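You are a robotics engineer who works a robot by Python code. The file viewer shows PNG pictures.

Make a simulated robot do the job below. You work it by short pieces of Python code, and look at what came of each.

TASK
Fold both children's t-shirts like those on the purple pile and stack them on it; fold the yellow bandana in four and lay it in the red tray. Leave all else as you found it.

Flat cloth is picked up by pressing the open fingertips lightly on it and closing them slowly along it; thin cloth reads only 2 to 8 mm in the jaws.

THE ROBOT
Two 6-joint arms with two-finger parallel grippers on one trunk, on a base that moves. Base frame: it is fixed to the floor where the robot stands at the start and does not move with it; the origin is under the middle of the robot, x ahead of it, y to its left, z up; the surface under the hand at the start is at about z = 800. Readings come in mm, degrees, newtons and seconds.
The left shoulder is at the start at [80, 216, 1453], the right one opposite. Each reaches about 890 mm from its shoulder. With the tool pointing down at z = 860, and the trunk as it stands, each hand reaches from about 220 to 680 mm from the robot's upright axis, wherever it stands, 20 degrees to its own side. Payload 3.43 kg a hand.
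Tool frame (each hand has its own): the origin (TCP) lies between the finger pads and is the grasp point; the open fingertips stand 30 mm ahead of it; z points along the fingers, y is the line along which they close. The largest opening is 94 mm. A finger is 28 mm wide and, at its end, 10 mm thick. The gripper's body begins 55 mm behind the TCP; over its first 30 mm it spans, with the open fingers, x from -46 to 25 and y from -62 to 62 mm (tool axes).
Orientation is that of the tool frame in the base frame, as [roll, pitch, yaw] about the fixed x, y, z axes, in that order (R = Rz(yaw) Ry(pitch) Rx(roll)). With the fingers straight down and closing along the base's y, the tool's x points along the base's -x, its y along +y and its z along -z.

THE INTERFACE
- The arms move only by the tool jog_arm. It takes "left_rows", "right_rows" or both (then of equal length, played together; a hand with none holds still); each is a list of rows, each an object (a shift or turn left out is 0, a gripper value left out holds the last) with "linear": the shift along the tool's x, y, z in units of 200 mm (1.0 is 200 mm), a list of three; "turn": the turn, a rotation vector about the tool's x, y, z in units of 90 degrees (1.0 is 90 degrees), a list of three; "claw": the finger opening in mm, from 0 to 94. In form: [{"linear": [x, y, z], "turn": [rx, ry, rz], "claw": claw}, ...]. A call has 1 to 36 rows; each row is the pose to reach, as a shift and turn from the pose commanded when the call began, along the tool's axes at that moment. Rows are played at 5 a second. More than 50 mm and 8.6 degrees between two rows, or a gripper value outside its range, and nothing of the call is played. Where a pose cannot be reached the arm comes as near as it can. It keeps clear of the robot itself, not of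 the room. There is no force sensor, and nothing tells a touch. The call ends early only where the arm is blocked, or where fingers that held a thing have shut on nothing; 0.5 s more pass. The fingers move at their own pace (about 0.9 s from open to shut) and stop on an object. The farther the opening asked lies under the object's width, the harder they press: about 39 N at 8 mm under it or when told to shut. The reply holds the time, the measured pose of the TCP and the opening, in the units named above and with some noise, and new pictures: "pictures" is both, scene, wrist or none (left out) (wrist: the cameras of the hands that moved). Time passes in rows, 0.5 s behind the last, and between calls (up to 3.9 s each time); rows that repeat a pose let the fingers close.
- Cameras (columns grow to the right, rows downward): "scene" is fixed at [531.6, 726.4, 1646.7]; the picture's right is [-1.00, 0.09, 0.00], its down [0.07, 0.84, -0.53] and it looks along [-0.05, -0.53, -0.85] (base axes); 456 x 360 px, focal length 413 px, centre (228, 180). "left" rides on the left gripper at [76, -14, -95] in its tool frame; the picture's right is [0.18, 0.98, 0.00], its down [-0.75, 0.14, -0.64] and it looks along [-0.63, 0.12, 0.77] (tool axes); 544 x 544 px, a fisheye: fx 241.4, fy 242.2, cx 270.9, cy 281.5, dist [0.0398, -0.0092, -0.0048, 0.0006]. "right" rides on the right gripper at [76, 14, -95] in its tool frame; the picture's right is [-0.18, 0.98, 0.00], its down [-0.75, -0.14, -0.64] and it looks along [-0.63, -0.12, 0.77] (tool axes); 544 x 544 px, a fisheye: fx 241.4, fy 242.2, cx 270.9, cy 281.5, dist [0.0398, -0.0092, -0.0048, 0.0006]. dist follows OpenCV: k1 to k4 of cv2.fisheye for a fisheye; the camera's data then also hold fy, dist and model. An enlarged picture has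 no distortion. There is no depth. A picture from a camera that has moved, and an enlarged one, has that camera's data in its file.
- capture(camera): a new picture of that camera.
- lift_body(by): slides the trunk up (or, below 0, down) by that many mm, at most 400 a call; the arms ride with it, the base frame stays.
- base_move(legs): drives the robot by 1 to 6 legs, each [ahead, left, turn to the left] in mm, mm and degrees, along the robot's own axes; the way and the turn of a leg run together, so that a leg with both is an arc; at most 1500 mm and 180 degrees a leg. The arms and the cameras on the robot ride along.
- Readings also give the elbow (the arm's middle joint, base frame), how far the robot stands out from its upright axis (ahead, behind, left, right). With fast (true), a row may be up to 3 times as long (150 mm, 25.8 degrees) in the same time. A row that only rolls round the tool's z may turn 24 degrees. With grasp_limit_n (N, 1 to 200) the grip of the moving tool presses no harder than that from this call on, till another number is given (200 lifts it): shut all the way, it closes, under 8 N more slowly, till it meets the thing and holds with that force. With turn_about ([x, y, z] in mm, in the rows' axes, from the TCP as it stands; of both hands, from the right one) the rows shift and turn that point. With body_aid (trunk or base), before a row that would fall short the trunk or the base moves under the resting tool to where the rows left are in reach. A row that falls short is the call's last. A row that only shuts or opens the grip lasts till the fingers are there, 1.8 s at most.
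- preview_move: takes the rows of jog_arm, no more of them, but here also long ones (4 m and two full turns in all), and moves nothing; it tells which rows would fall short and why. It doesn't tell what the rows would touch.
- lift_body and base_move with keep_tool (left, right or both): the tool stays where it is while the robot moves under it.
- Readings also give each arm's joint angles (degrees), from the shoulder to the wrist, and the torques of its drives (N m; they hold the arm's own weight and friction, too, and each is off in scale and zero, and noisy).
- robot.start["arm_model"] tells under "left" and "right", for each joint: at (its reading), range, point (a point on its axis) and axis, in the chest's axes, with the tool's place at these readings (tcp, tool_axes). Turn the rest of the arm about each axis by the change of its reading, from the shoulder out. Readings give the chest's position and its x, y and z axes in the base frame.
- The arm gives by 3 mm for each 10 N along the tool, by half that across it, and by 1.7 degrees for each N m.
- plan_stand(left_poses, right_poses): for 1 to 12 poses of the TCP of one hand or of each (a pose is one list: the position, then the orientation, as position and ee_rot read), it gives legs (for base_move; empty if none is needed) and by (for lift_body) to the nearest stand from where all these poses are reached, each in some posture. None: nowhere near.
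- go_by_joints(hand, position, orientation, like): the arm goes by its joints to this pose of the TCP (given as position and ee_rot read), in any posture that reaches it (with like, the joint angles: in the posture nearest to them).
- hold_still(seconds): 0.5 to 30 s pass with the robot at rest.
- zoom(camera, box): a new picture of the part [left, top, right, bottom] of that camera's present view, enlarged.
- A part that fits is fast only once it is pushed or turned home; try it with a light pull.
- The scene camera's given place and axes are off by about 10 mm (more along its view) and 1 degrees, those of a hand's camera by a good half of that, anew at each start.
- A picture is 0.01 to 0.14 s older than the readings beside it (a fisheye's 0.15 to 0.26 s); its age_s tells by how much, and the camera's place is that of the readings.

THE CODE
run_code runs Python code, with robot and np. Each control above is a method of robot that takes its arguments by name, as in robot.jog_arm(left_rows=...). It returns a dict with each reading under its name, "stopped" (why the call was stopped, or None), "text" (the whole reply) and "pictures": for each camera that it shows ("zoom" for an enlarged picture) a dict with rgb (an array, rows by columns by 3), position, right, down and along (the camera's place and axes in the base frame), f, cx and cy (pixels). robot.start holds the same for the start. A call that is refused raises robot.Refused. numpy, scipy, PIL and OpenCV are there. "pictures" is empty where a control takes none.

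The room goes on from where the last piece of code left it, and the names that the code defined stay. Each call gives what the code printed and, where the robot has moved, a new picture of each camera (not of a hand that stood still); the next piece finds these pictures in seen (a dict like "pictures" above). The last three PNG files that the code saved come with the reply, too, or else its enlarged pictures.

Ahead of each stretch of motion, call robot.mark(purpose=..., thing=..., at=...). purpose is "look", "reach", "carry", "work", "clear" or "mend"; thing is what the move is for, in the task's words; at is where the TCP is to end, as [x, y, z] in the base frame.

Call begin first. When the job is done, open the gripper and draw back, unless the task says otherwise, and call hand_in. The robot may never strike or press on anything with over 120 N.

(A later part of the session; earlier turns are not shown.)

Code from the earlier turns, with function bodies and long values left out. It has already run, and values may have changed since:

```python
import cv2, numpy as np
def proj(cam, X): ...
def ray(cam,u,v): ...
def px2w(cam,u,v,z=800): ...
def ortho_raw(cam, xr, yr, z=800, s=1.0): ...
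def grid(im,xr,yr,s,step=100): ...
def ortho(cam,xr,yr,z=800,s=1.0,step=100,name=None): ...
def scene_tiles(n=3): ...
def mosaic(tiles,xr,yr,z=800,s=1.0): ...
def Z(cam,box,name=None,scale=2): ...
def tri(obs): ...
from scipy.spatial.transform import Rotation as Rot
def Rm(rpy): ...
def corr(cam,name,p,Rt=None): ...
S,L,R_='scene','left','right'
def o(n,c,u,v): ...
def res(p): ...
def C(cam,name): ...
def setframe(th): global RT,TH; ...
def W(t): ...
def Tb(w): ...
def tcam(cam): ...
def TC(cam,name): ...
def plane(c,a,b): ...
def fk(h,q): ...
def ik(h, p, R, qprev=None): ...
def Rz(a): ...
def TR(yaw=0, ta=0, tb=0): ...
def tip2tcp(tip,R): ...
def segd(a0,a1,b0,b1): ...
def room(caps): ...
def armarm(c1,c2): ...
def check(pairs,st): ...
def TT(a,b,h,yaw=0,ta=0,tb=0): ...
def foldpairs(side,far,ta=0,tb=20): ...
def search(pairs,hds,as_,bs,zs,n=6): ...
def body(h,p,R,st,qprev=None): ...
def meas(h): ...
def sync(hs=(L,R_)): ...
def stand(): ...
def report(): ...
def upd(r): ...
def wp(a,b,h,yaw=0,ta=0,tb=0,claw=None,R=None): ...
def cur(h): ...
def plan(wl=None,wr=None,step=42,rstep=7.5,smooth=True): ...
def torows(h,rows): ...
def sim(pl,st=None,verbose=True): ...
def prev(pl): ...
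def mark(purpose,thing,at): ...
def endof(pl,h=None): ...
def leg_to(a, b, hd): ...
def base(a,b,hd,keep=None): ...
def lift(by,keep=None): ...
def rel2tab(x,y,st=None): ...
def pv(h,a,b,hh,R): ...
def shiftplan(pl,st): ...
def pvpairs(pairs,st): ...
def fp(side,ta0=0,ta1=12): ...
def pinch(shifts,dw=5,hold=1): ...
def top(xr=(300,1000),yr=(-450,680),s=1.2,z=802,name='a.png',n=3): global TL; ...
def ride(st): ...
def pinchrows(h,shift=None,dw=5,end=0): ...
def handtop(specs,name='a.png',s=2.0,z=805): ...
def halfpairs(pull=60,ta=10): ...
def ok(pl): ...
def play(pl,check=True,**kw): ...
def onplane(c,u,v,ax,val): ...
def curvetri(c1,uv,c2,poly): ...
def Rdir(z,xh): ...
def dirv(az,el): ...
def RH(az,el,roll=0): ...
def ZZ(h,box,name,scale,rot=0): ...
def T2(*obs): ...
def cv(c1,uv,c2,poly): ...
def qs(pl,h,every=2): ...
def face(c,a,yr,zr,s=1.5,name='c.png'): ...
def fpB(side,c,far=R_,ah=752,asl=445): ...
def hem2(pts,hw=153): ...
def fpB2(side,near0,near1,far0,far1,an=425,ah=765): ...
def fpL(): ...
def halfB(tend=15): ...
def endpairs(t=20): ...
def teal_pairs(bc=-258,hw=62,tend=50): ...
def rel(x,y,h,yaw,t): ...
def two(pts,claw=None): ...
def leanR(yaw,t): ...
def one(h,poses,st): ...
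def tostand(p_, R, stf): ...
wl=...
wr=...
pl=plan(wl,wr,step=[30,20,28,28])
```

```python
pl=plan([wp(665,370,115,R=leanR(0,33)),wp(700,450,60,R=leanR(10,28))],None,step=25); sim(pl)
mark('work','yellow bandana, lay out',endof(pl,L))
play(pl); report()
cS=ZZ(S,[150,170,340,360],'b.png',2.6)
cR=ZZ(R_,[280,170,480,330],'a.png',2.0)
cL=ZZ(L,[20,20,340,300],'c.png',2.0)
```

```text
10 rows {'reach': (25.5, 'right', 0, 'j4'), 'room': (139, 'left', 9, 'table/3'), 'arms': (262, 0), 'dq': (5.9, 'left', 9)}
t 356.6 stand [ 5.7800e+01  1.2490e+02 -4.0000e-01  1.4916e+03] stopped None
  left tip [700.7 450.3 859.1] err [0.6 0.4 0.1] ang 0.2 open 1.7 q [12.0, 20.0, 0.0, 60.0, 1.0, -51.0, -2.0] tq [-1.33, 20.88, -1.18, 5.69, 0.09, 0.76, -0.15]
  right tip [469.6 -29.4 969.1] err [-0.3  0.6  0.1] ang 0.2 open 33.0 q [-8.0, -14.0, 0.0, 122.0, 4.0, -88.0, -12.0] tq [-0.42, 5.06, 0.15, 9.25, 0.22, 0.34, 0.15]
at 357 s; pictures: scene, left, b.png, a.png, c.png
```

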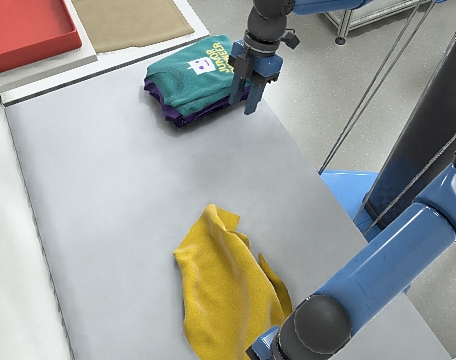

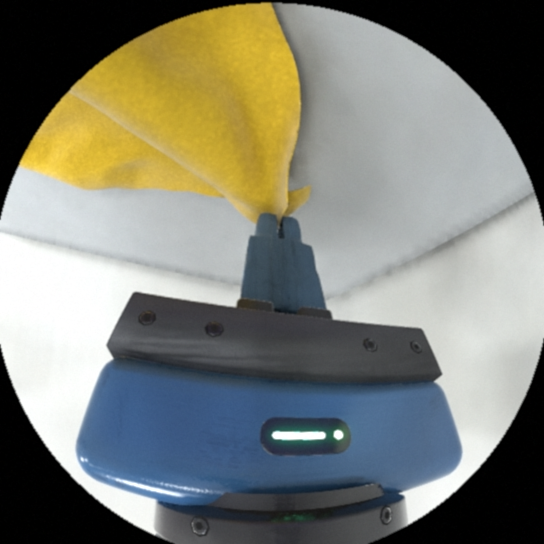

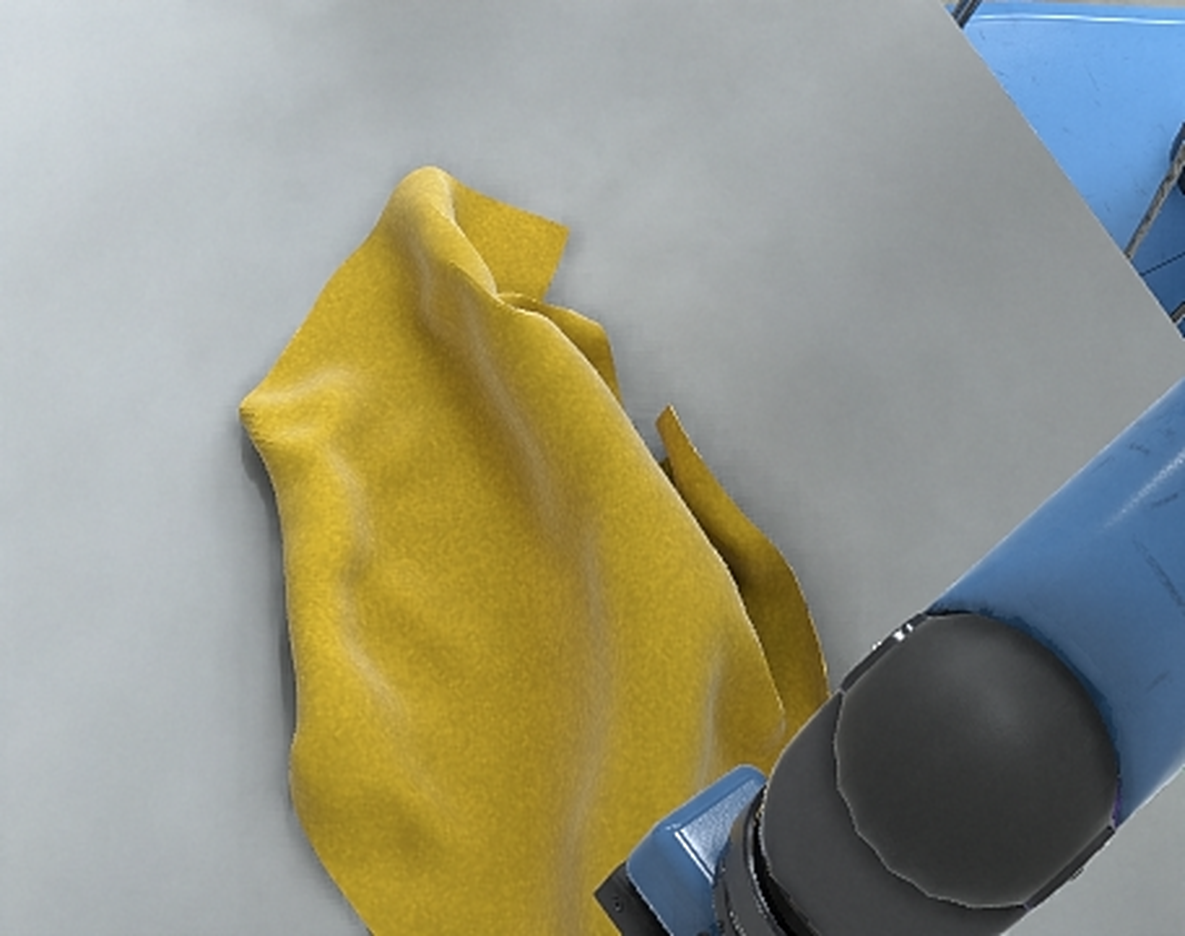

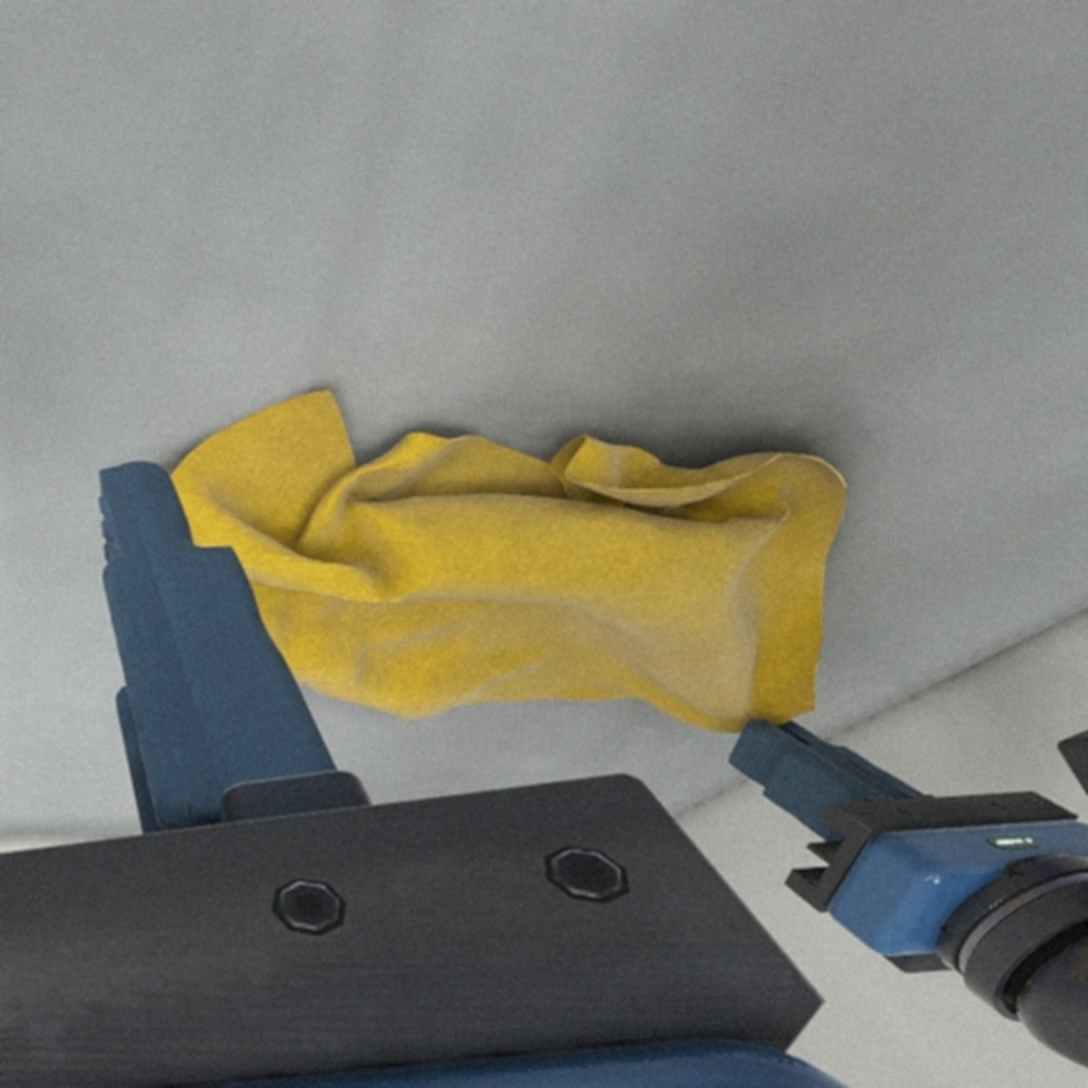

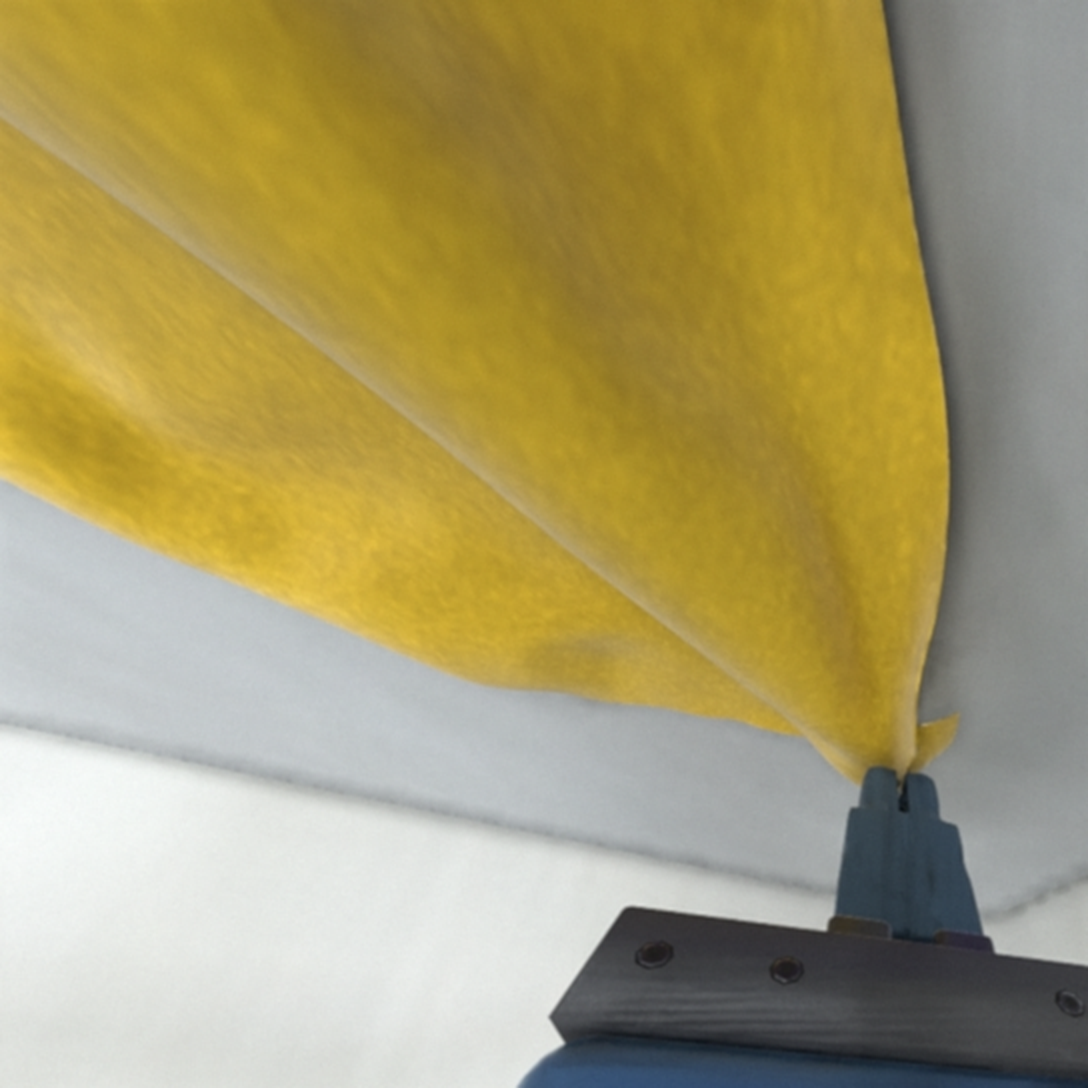

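```python
cS=ZZ(S,[225,225,305,305],'b.png',2.6)
cR=ZZ(R_,[355,205,445,285],'a.png',2.0)
top((480,830),(50,480),2.6,815,'c.png')
```

```text
at 357 s; pictures: b.png, a.png, c.png
```

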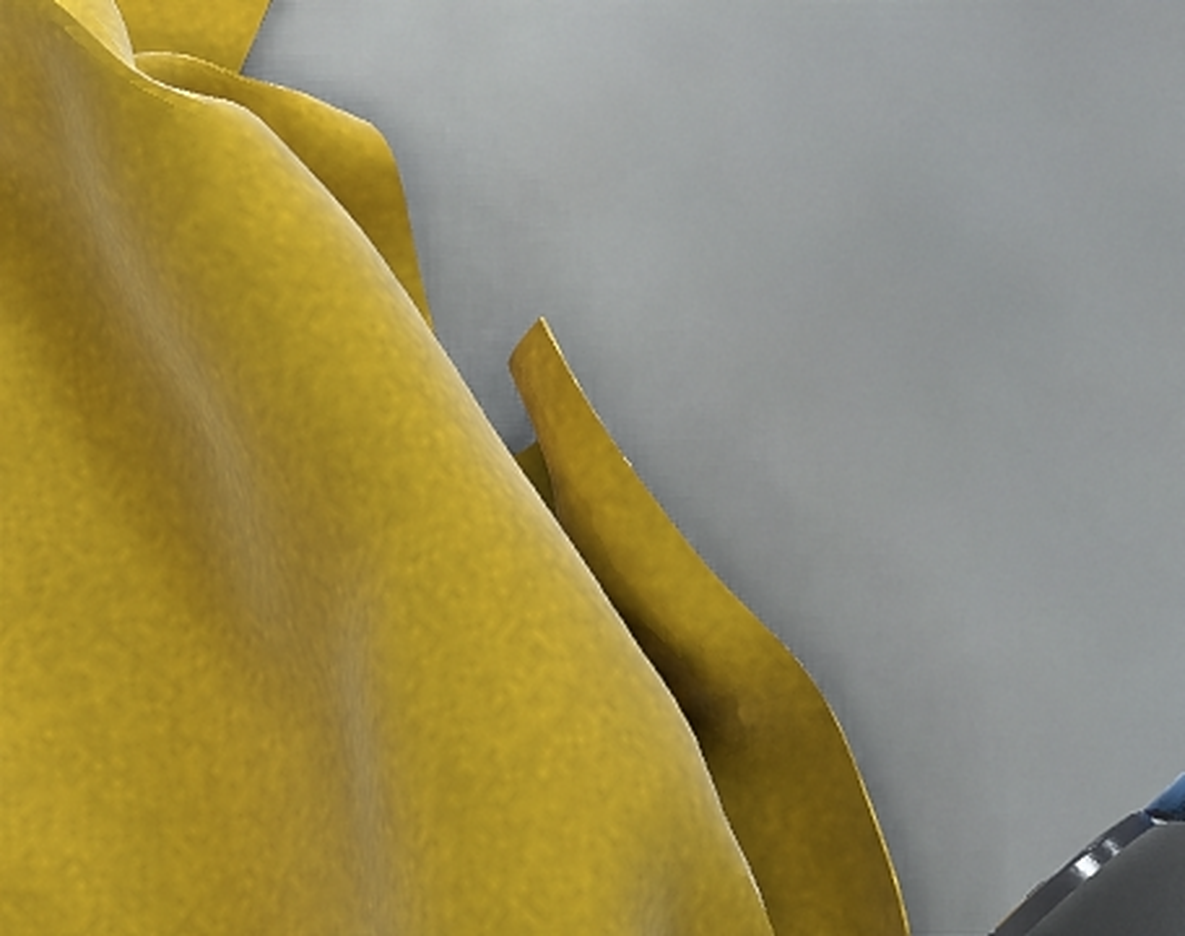

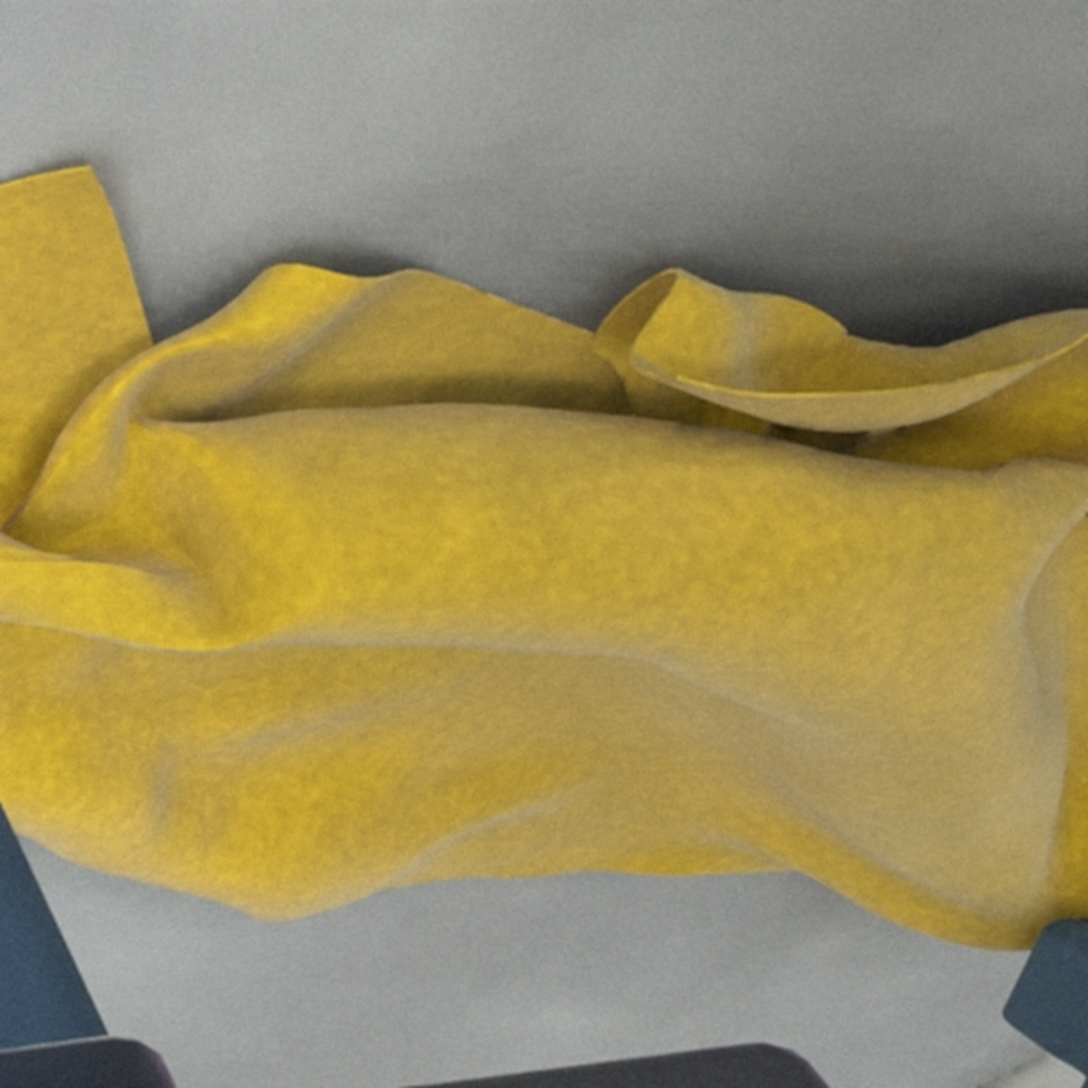

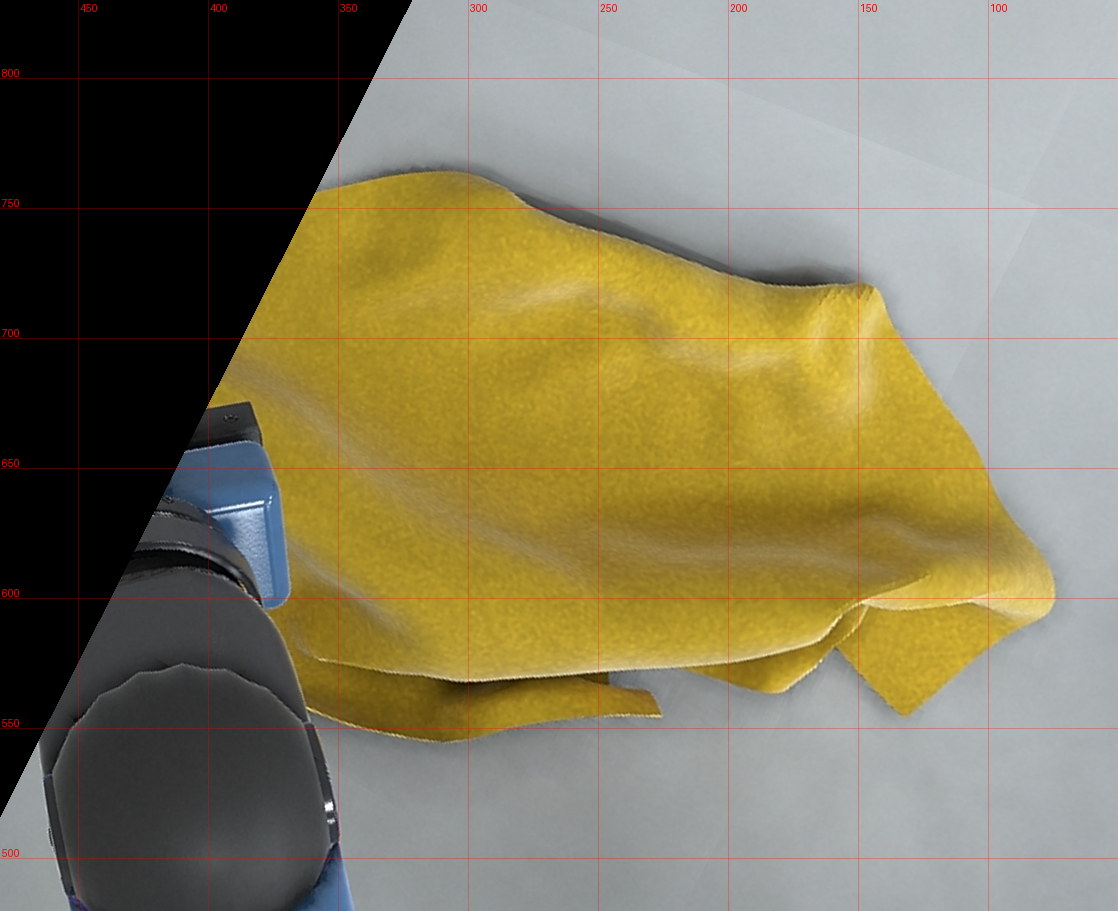

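```python
print('corner?',T2((cS,542,318),(cR,678,378)),T2((cS,542,318),(cR,632,362)),T2((cS,510,362),(cR,632,362)),T2((cS,510,362),(cR,672,270)))
edgeR=[(678,378),(740,392),(820,396),(900,392),(1000,372),(1060,350),(1088,335)]
for uv in ((580,385),(630,462),(720,575),(800,660)): print('edge',uv,cv(cS,uv,cR,edgeR))
for uv in ((480,410),(560,520),(640,650)): print('body',uv,cv(cS,uv,cR,[(200,480),(400,480),(600,490),(800,510),(1000,540)]))
print('bottom edge',T2((cS,537,440),(cR,595,345)),T2((cS,378,128),(cR,295,265)))
print('diag',onplane(cR,90/2,167/2,2,801))
```

```text
corner? (array([558.6, 229.9, 828.3]), array([1., 1.])) (array([559.1, 226.9, 822.8]), array([3.2, 3.2])) (array([565.1, 231.4, 817.8]), array([0.9, 0.9])) (array([558.1, 231.2, 807.3]), array([4.5, 4.5]))
edge (580, 385) (array([558.6, 245.1, 830.8]), np.float64(0.1))
edge (630, 462) (array([557.5, 261.2, 830.3]), np.float64(0.0))
edge (720, 575) (array([553. , 285.1, 827.6]), np.float64(0.0))
edge (800, 660) (array([547.1, 302.9, 822.1]), np.float64(0.1))
body (480, 410) (array([577.9, 242.9, 836.7]), np.float64(0.2))
body (560, 520) (array([575.8, 267.3, 839.8]), np.float64(0.1))
body (640, 650) (array([575.3, 293.9, 842.6]), np.float64(0.1))
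bottom edge (array([569. , 239.5, 804.9]), array([6., 6.])) (array([563. , 173.3, 801.8]), array([3.4, 3.4]))
diag [552. 125. 801.]
at 357 s; pictures: none, as the robot has not moved
```

```python
Rg=TR(90,0,15)
pl=plan(None,[wp(525,130,115,R=TR(62,6,14),claw=26),wp(554,230,52,R=Rg,claw=24)],step=[40,28]); sim(pl)
print(one(R_,[(tip2tcp([555,241,811],Rg),Rg)],stand()))
mark('reach','yellow bandana, second corner',endof(pl,R_))
play(pl); report()
cR=ZZ(R_,[200,150,370,330],'a.png',2.0)
cS=ZZ(S,[205,195,305,305],'b.png',2.4)
```

```text
11 rows {'reach': (23.6, 'right', 10, 'j1'), 'room': (139, 'left', 10, 'table/3'), 'arms': (149, 10), 'dq': (9.9, 'right', 10)}
(np.float64(5.1), 104, 'table/3')
t 359.4 stand [ 5.7800e+01  1.2490e+02 -4.0000e-01  1.4916e+03] stopped None
  left tip [700.4 450.3 859. ] err [0.4 0.4 0. ] ang 0.2 open 1.7 q [12.0, 20.0, 0.0, 60.0, 1.0, -51.0, -2.0] tq [-1.41, 20.91, -0.99, 5.41, 0.03, 0.89, -0.12]
  right tip [553.5 230.3 850.3] err [-0.4  0.2 -0.7] ang 0.3 open 23.9 q [-32.0, 26.0, 0.0, 52.0, 14.0, -70.0, -62.0] tq [-0.19, 16.39, -0.18, 8.33, 0.37, 0.16, 0.21]
at 360 s; pictures: scene, right, a.png, b.png
```

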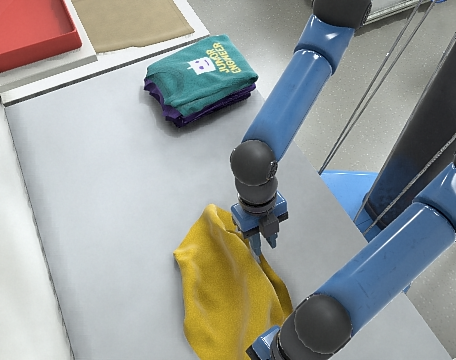

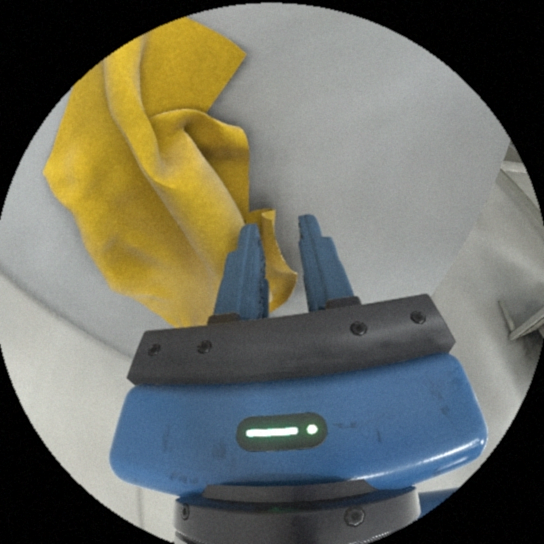

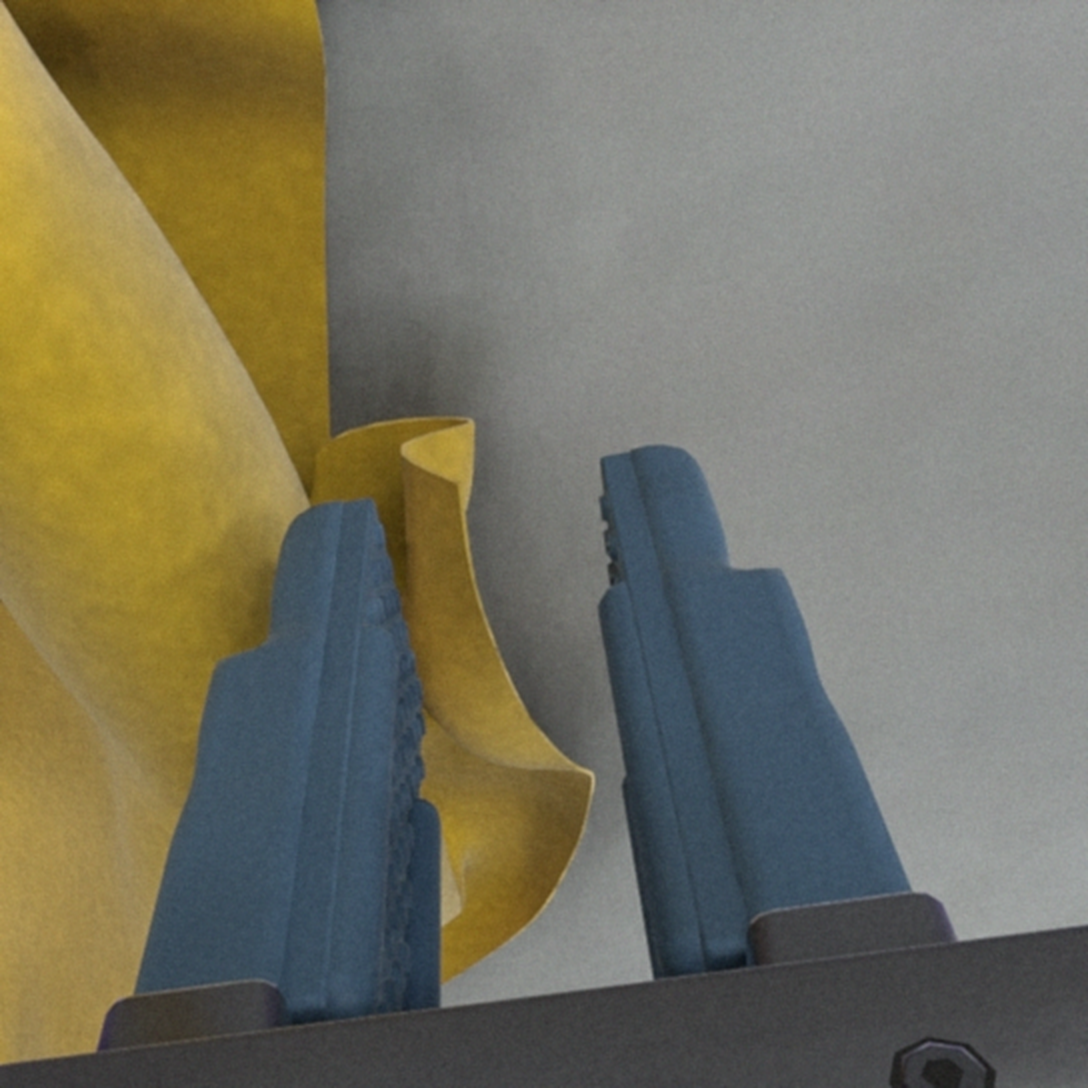

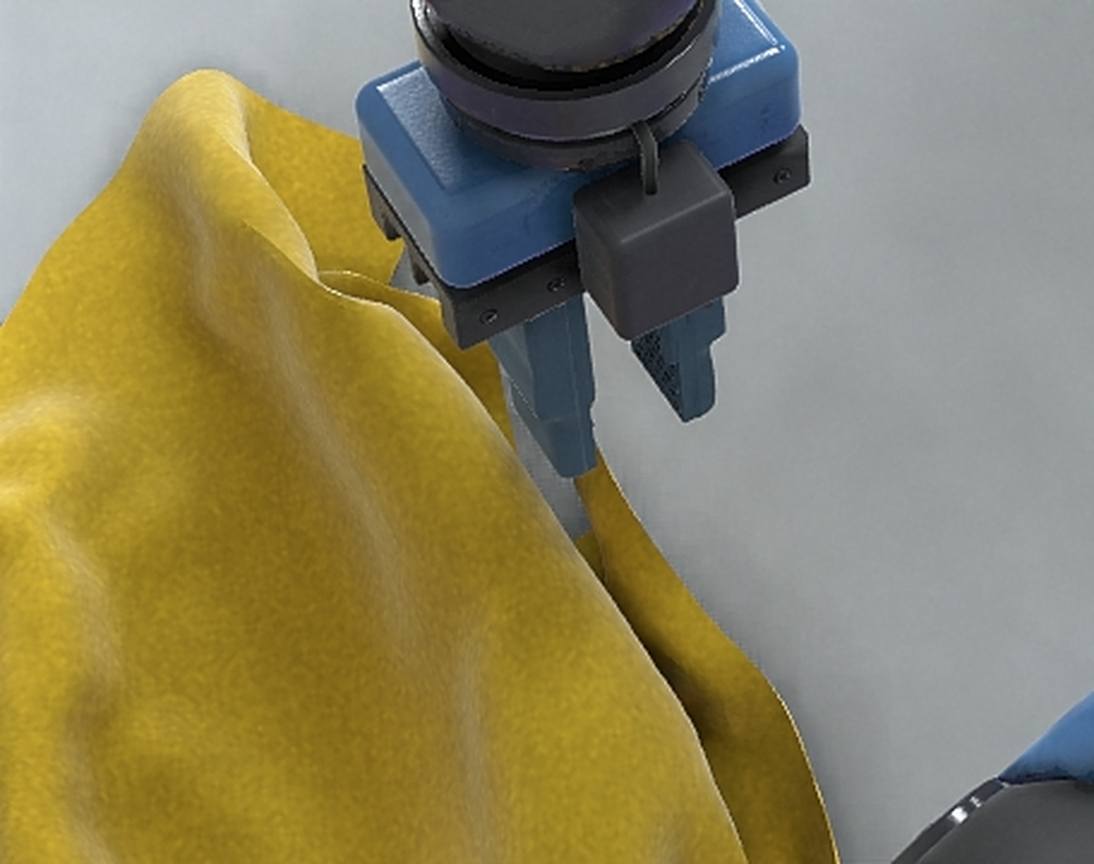

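```python
pl=plan(None,[wp(556.5,236,30,R=Rg),wp(557,241,14,R=Rg)],step=[11,6]); sim(pl)
mark('reach','yellow bandana, second corner',endof(pl,R_))
play(pl); report()
cR=ZZ(R_,[200,150,370,330],'a.png',2.0)
```

```text
6 rows {'reach': (5.2, 'right', 5, 'D'), 'room': (106, 'right', 5, 'table/3'), 'arms': (141, 5), 'dq': (3.6, 'right', 5)}
t 361.1 stand [ 5.8000e+01  1.2520e+02 -4.0000e-01  1.4916e+03] stopped None
  left tip [700.5 450.4 858.9] err [ 0.5  0.4 -0.1] ang 0.2 open 1.7 q [12.0, 20.0, 0.0, 60.0, 1.0, -51.0, -2.0] tq [-1.68, 20.98, -0.9, 5.45, 0.09, 0.87, -0.14]
  right tip [556.2 242.  813. ] err [-0.8  0.9  0. ] ang 0.2 open 23.9 q [-33.0, 33.0, 0.0, 32.0, 15.0, -58.0, -64.0] tq [-0.31, 16.55, 0.11, 7.59, 0.26, -0.01, 0.23]
at 361 s; pictures: scene, right, a.png
```

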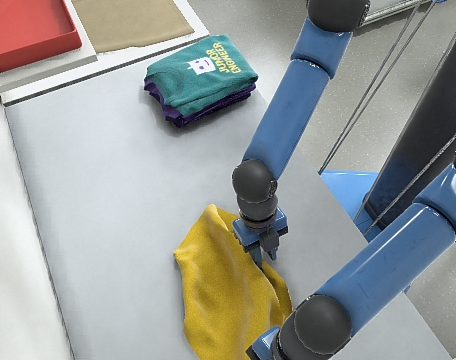

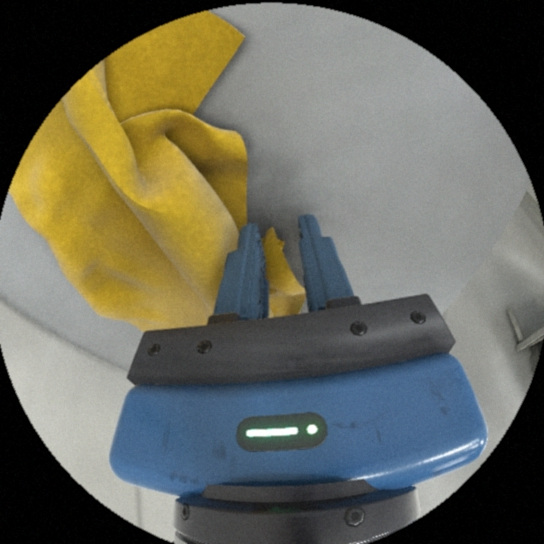

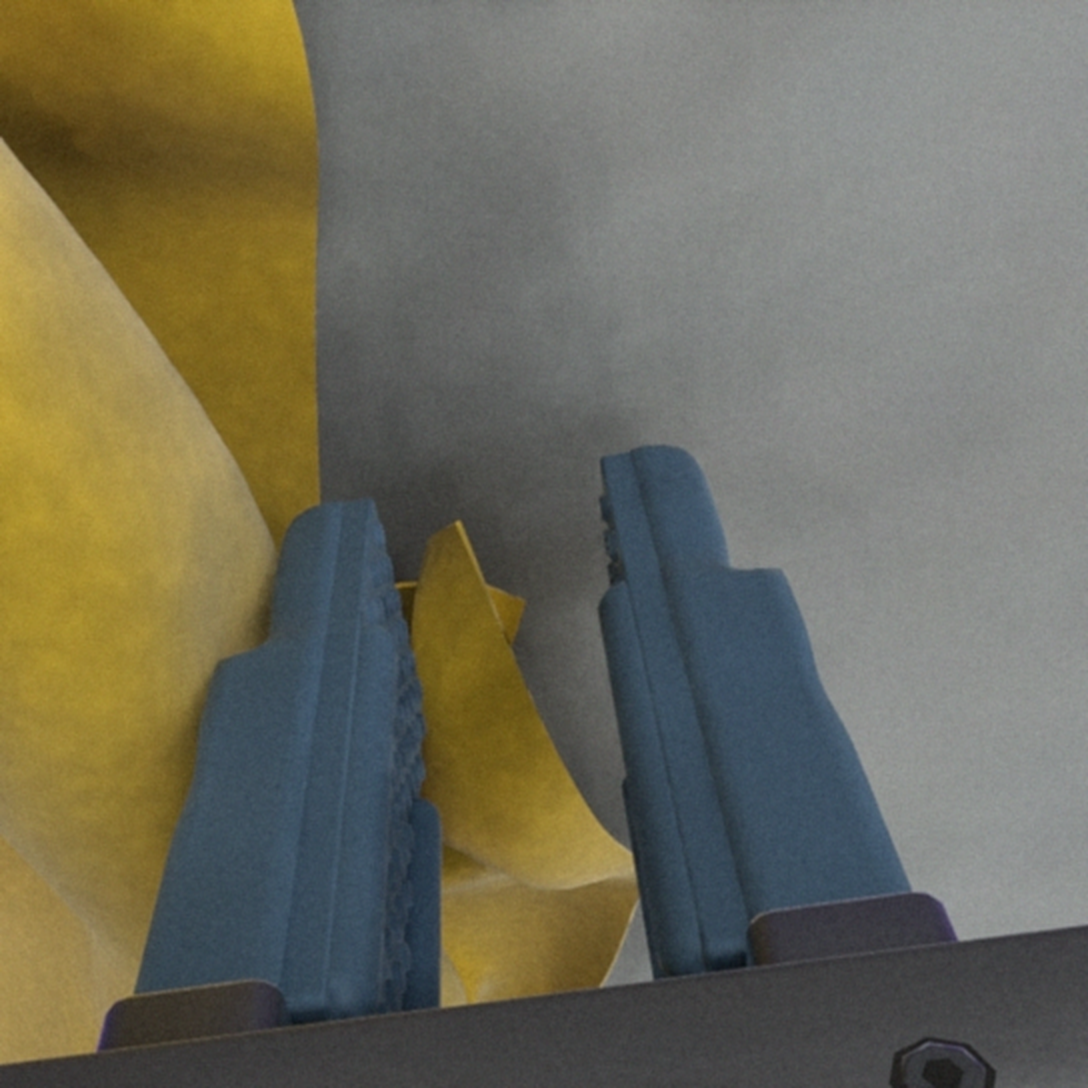

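```python
pinch({R_:np.array([0.5,0,0])},dw=6); report()
def lean(yaw,t,az):
    return Rot.from_rotvec(np.radians(t)*np.array([np.sin(np.radians(az)),-np.cos(np.radians(az)),0])).as_matrix()@TR(yaw)
def sheet(Cc,phi,pts,hw=145):
    e=np.array([np.sin(np.radians(phi)),np.cos(np.radians(phi))]); n=np.array([e[1],-e[0]]); wl=[];wr=[]
    for x,h,tl,tr,azr in pts:
        M=np.array(Cc)+x*n
        wl.append(wp(*(M+hw*e),h,R=lean(49-phi,tl,-5))); wr.append(wp(*(M-hw*e),h,R=lean(90-phi,tr,azr)))
    return wl,wr
pts=[(-95,352,30,42,25),(-80,322,28,38,20),(20,235,20,28,10),(110,150,10,20,-10),(40,130,8,18,-20),(-62,15,0,15,-40)]
for Cc,phi in (((600,180),50),((620,160),50),((610,170),40)):
    wl,wr=sheet(Cc,phi,pts)
    pl=plan([wp(690,430,130,R=leanR(5,27))]+wl,[wp(520,200,110,R=lean(70,22,50))]+wr,step=35); sim(pl); print(ok(pl))
```

```text
t 362.7 stand [ 5.7900e+01  1.2510e+02 -4.0000e-01  1.4916e+03] stopped None
  left tip [700.5 450.4 859. ] err [0.5 0.4 0. ] ang 0.2 open 1.7 q [12.0, 20.0, 0.0, 60.0, 1.0, -51.0, -2.0] tq [-1.37, 20.61, -0.89, 5.47, 0.03, 0.89, -0.14]
  right tip [560.8 241.4 812.8] err [-1.1  0.3 -0.2] ang 0.3 open 0.0 q [-33.0, 35.0, 0.0, 29.0, 16.0, -56.0, -65.0] tq [-0.39, 17.37, -0.13, 8.18, 0.28, 0.05, 0.26]
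29 rows {'reach': (-13.7, 'left', 20, 'D'), 'room': (107, 'right', 28, 'table/3'), 'arms': (115, 12), 'dq': (21.0, 'left', 19)}
left hand would fall short: row 21, 22, 29 (row 21: the arm is stretched; short by 8.0 mm and 1.0 degrees; the last pose is in reach with the trunk moved by -100.0 mm; with body_aid the robot looks for a place from which the rows are in reach)
False
29 rows {'reach': (-35.5, 'left', 20, 'D'), 'room': (107, 'right', 28, 'table/3'), 'arms': (124, 12), 'dq': (30.2, 'left', 19)}
left hand would fall short: row 20, 21, 22, 23, 28, 29 (row 20: the arm is stretched; short by 9.0 mm and 1.0 degrees; the last pose is in reach with the trunk moved by -150.0 mm; with body_aid the robot looks for a place from which the rows are in reach)
False
29 rows {'reach': (-14.4, 'left', 20, 'D'), 'room': (107, 'right', 28, 'table/3'), 'arms': (140, 26), 'dq': (21.8, 'left', 19)}
left hand would fall short: row 21, 22 (row 21: the arm is stretched; short by 8.0 mm and 1.0 degrees; another posture of the arm reaches the last pose; with body_aid the robot looks for a place from which the rows are in reach)
False
at 363 s; pictures: scene, right
```

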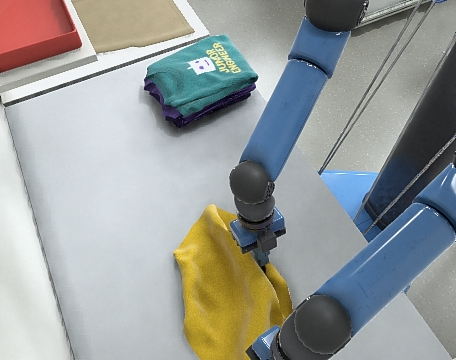

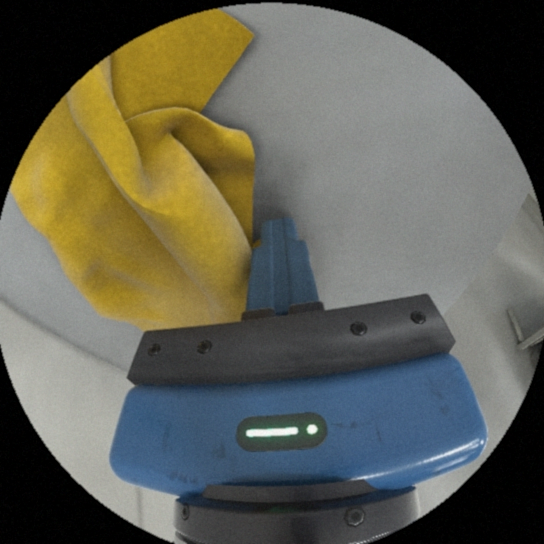

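```python
pl=plan([wp(696,440,90,R=leanR(7,27)),wp(690,425,150,R=leanR(5,27))],[wp(548,232,50,R=lean(84,17,80)),wp(515,205,130,R=lean(70,22,50))],step=[16,28]); sim(pl)
mark('work','yellow bandana, spread',endof(pl,R_))
play(pl); report()
cS=ZZ(S,[150,150,350,360],'b.png',2.4)
cR=ZZ(R_,[60,40,400,360],'a.png',1.8)
```

```text
7 rows {'reach': (14.9, 'right', 0, 'D'), 'room': (115, 'right', 0, 'table/3'), 'arms': (143, 0), 'dq': (9.5, 'right', 3)}
t 364.7 stand [ 5.7700e+01  1.2490e+02 -4.0000e-01  1.4916e+03] stopped None
  left tip [689.5 425.2 948.4] err [-0.5  0.1 -0.6] ang 0.3 open 1.7 q [10.0, 15.0, 0.0, 83.0, 2.0, -71.0, -5.0] tq [-1.29, 20.2, -0.88, 5.64, 0.07, 1.01, -0.11]
  right tip [514.8 205.2 929. ] err [-0.1  0.2  0.1] ang 0.3 open 0.0 q [-36.0, 6.0, 0.0, 92.0, 6.0, -78.0, -35.0] tq [-1.74, 10.76, 0.16, 9.89, 0.23, 0.55, 0.17]
at 365 s; pictures: scene, right, left, b.png, a.png
```

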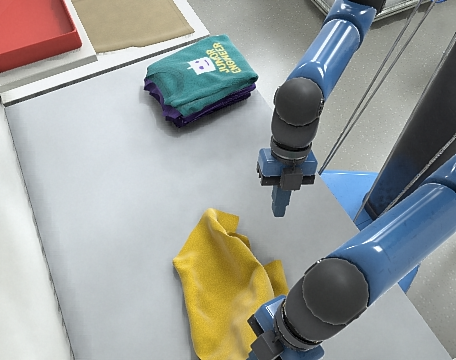

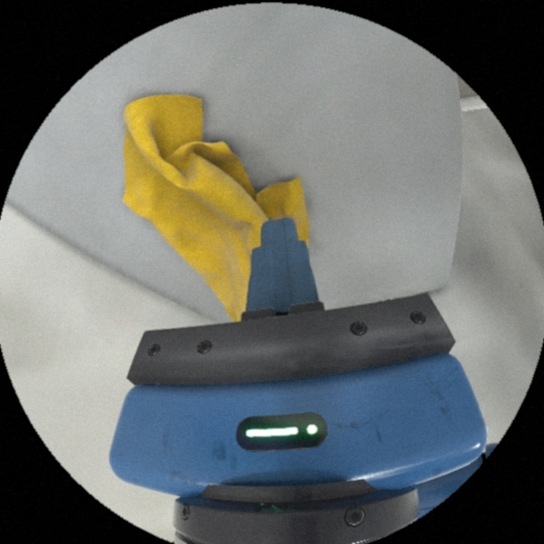

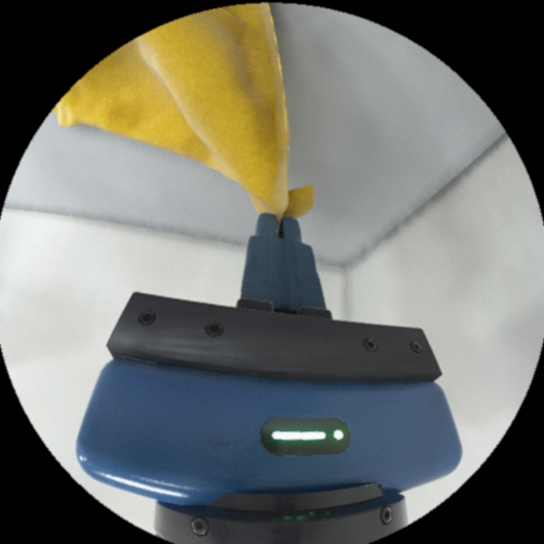

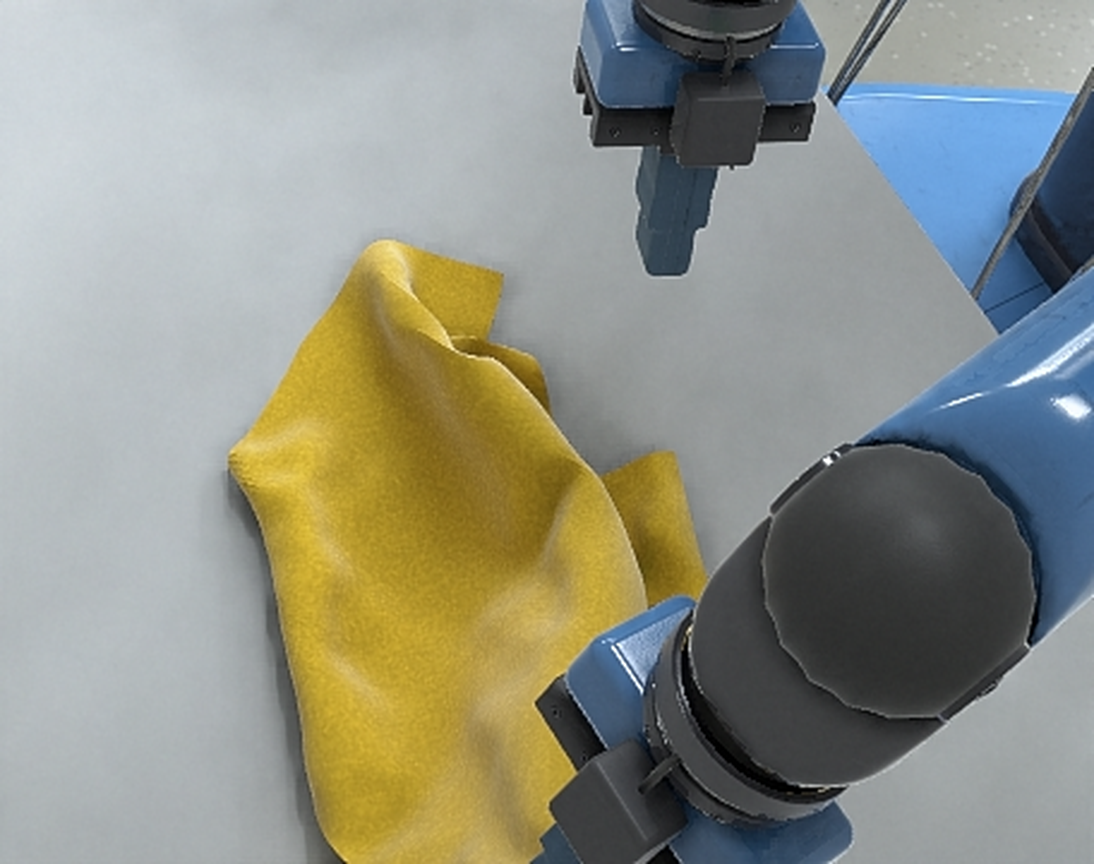

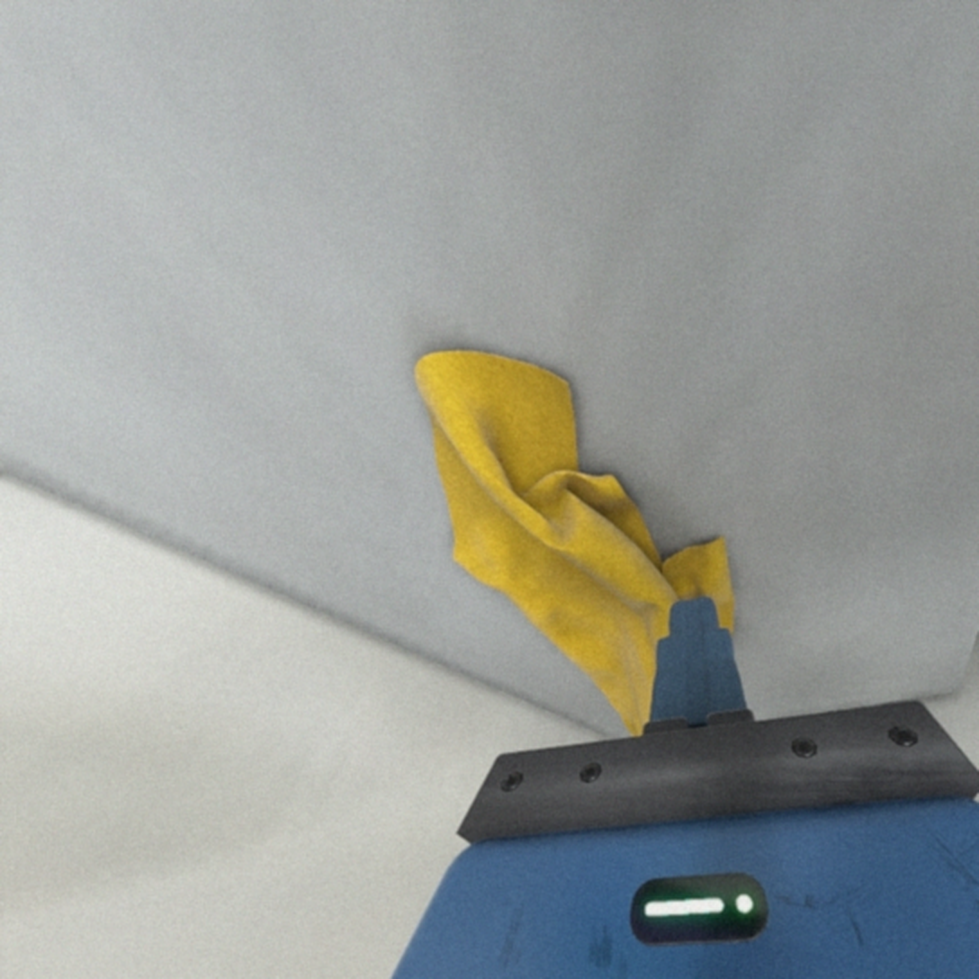

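```python
cS=ZZ(S,[235,235,310,305],'b.png',2.4)
cR=ZZ(R_,[225,150,335,260],'a.png',1.8)
top((470,650),(170,370),5,803,'c.png',n=4)
```

```text
at 365 s; pictures: b.png, a.png, c.png
```

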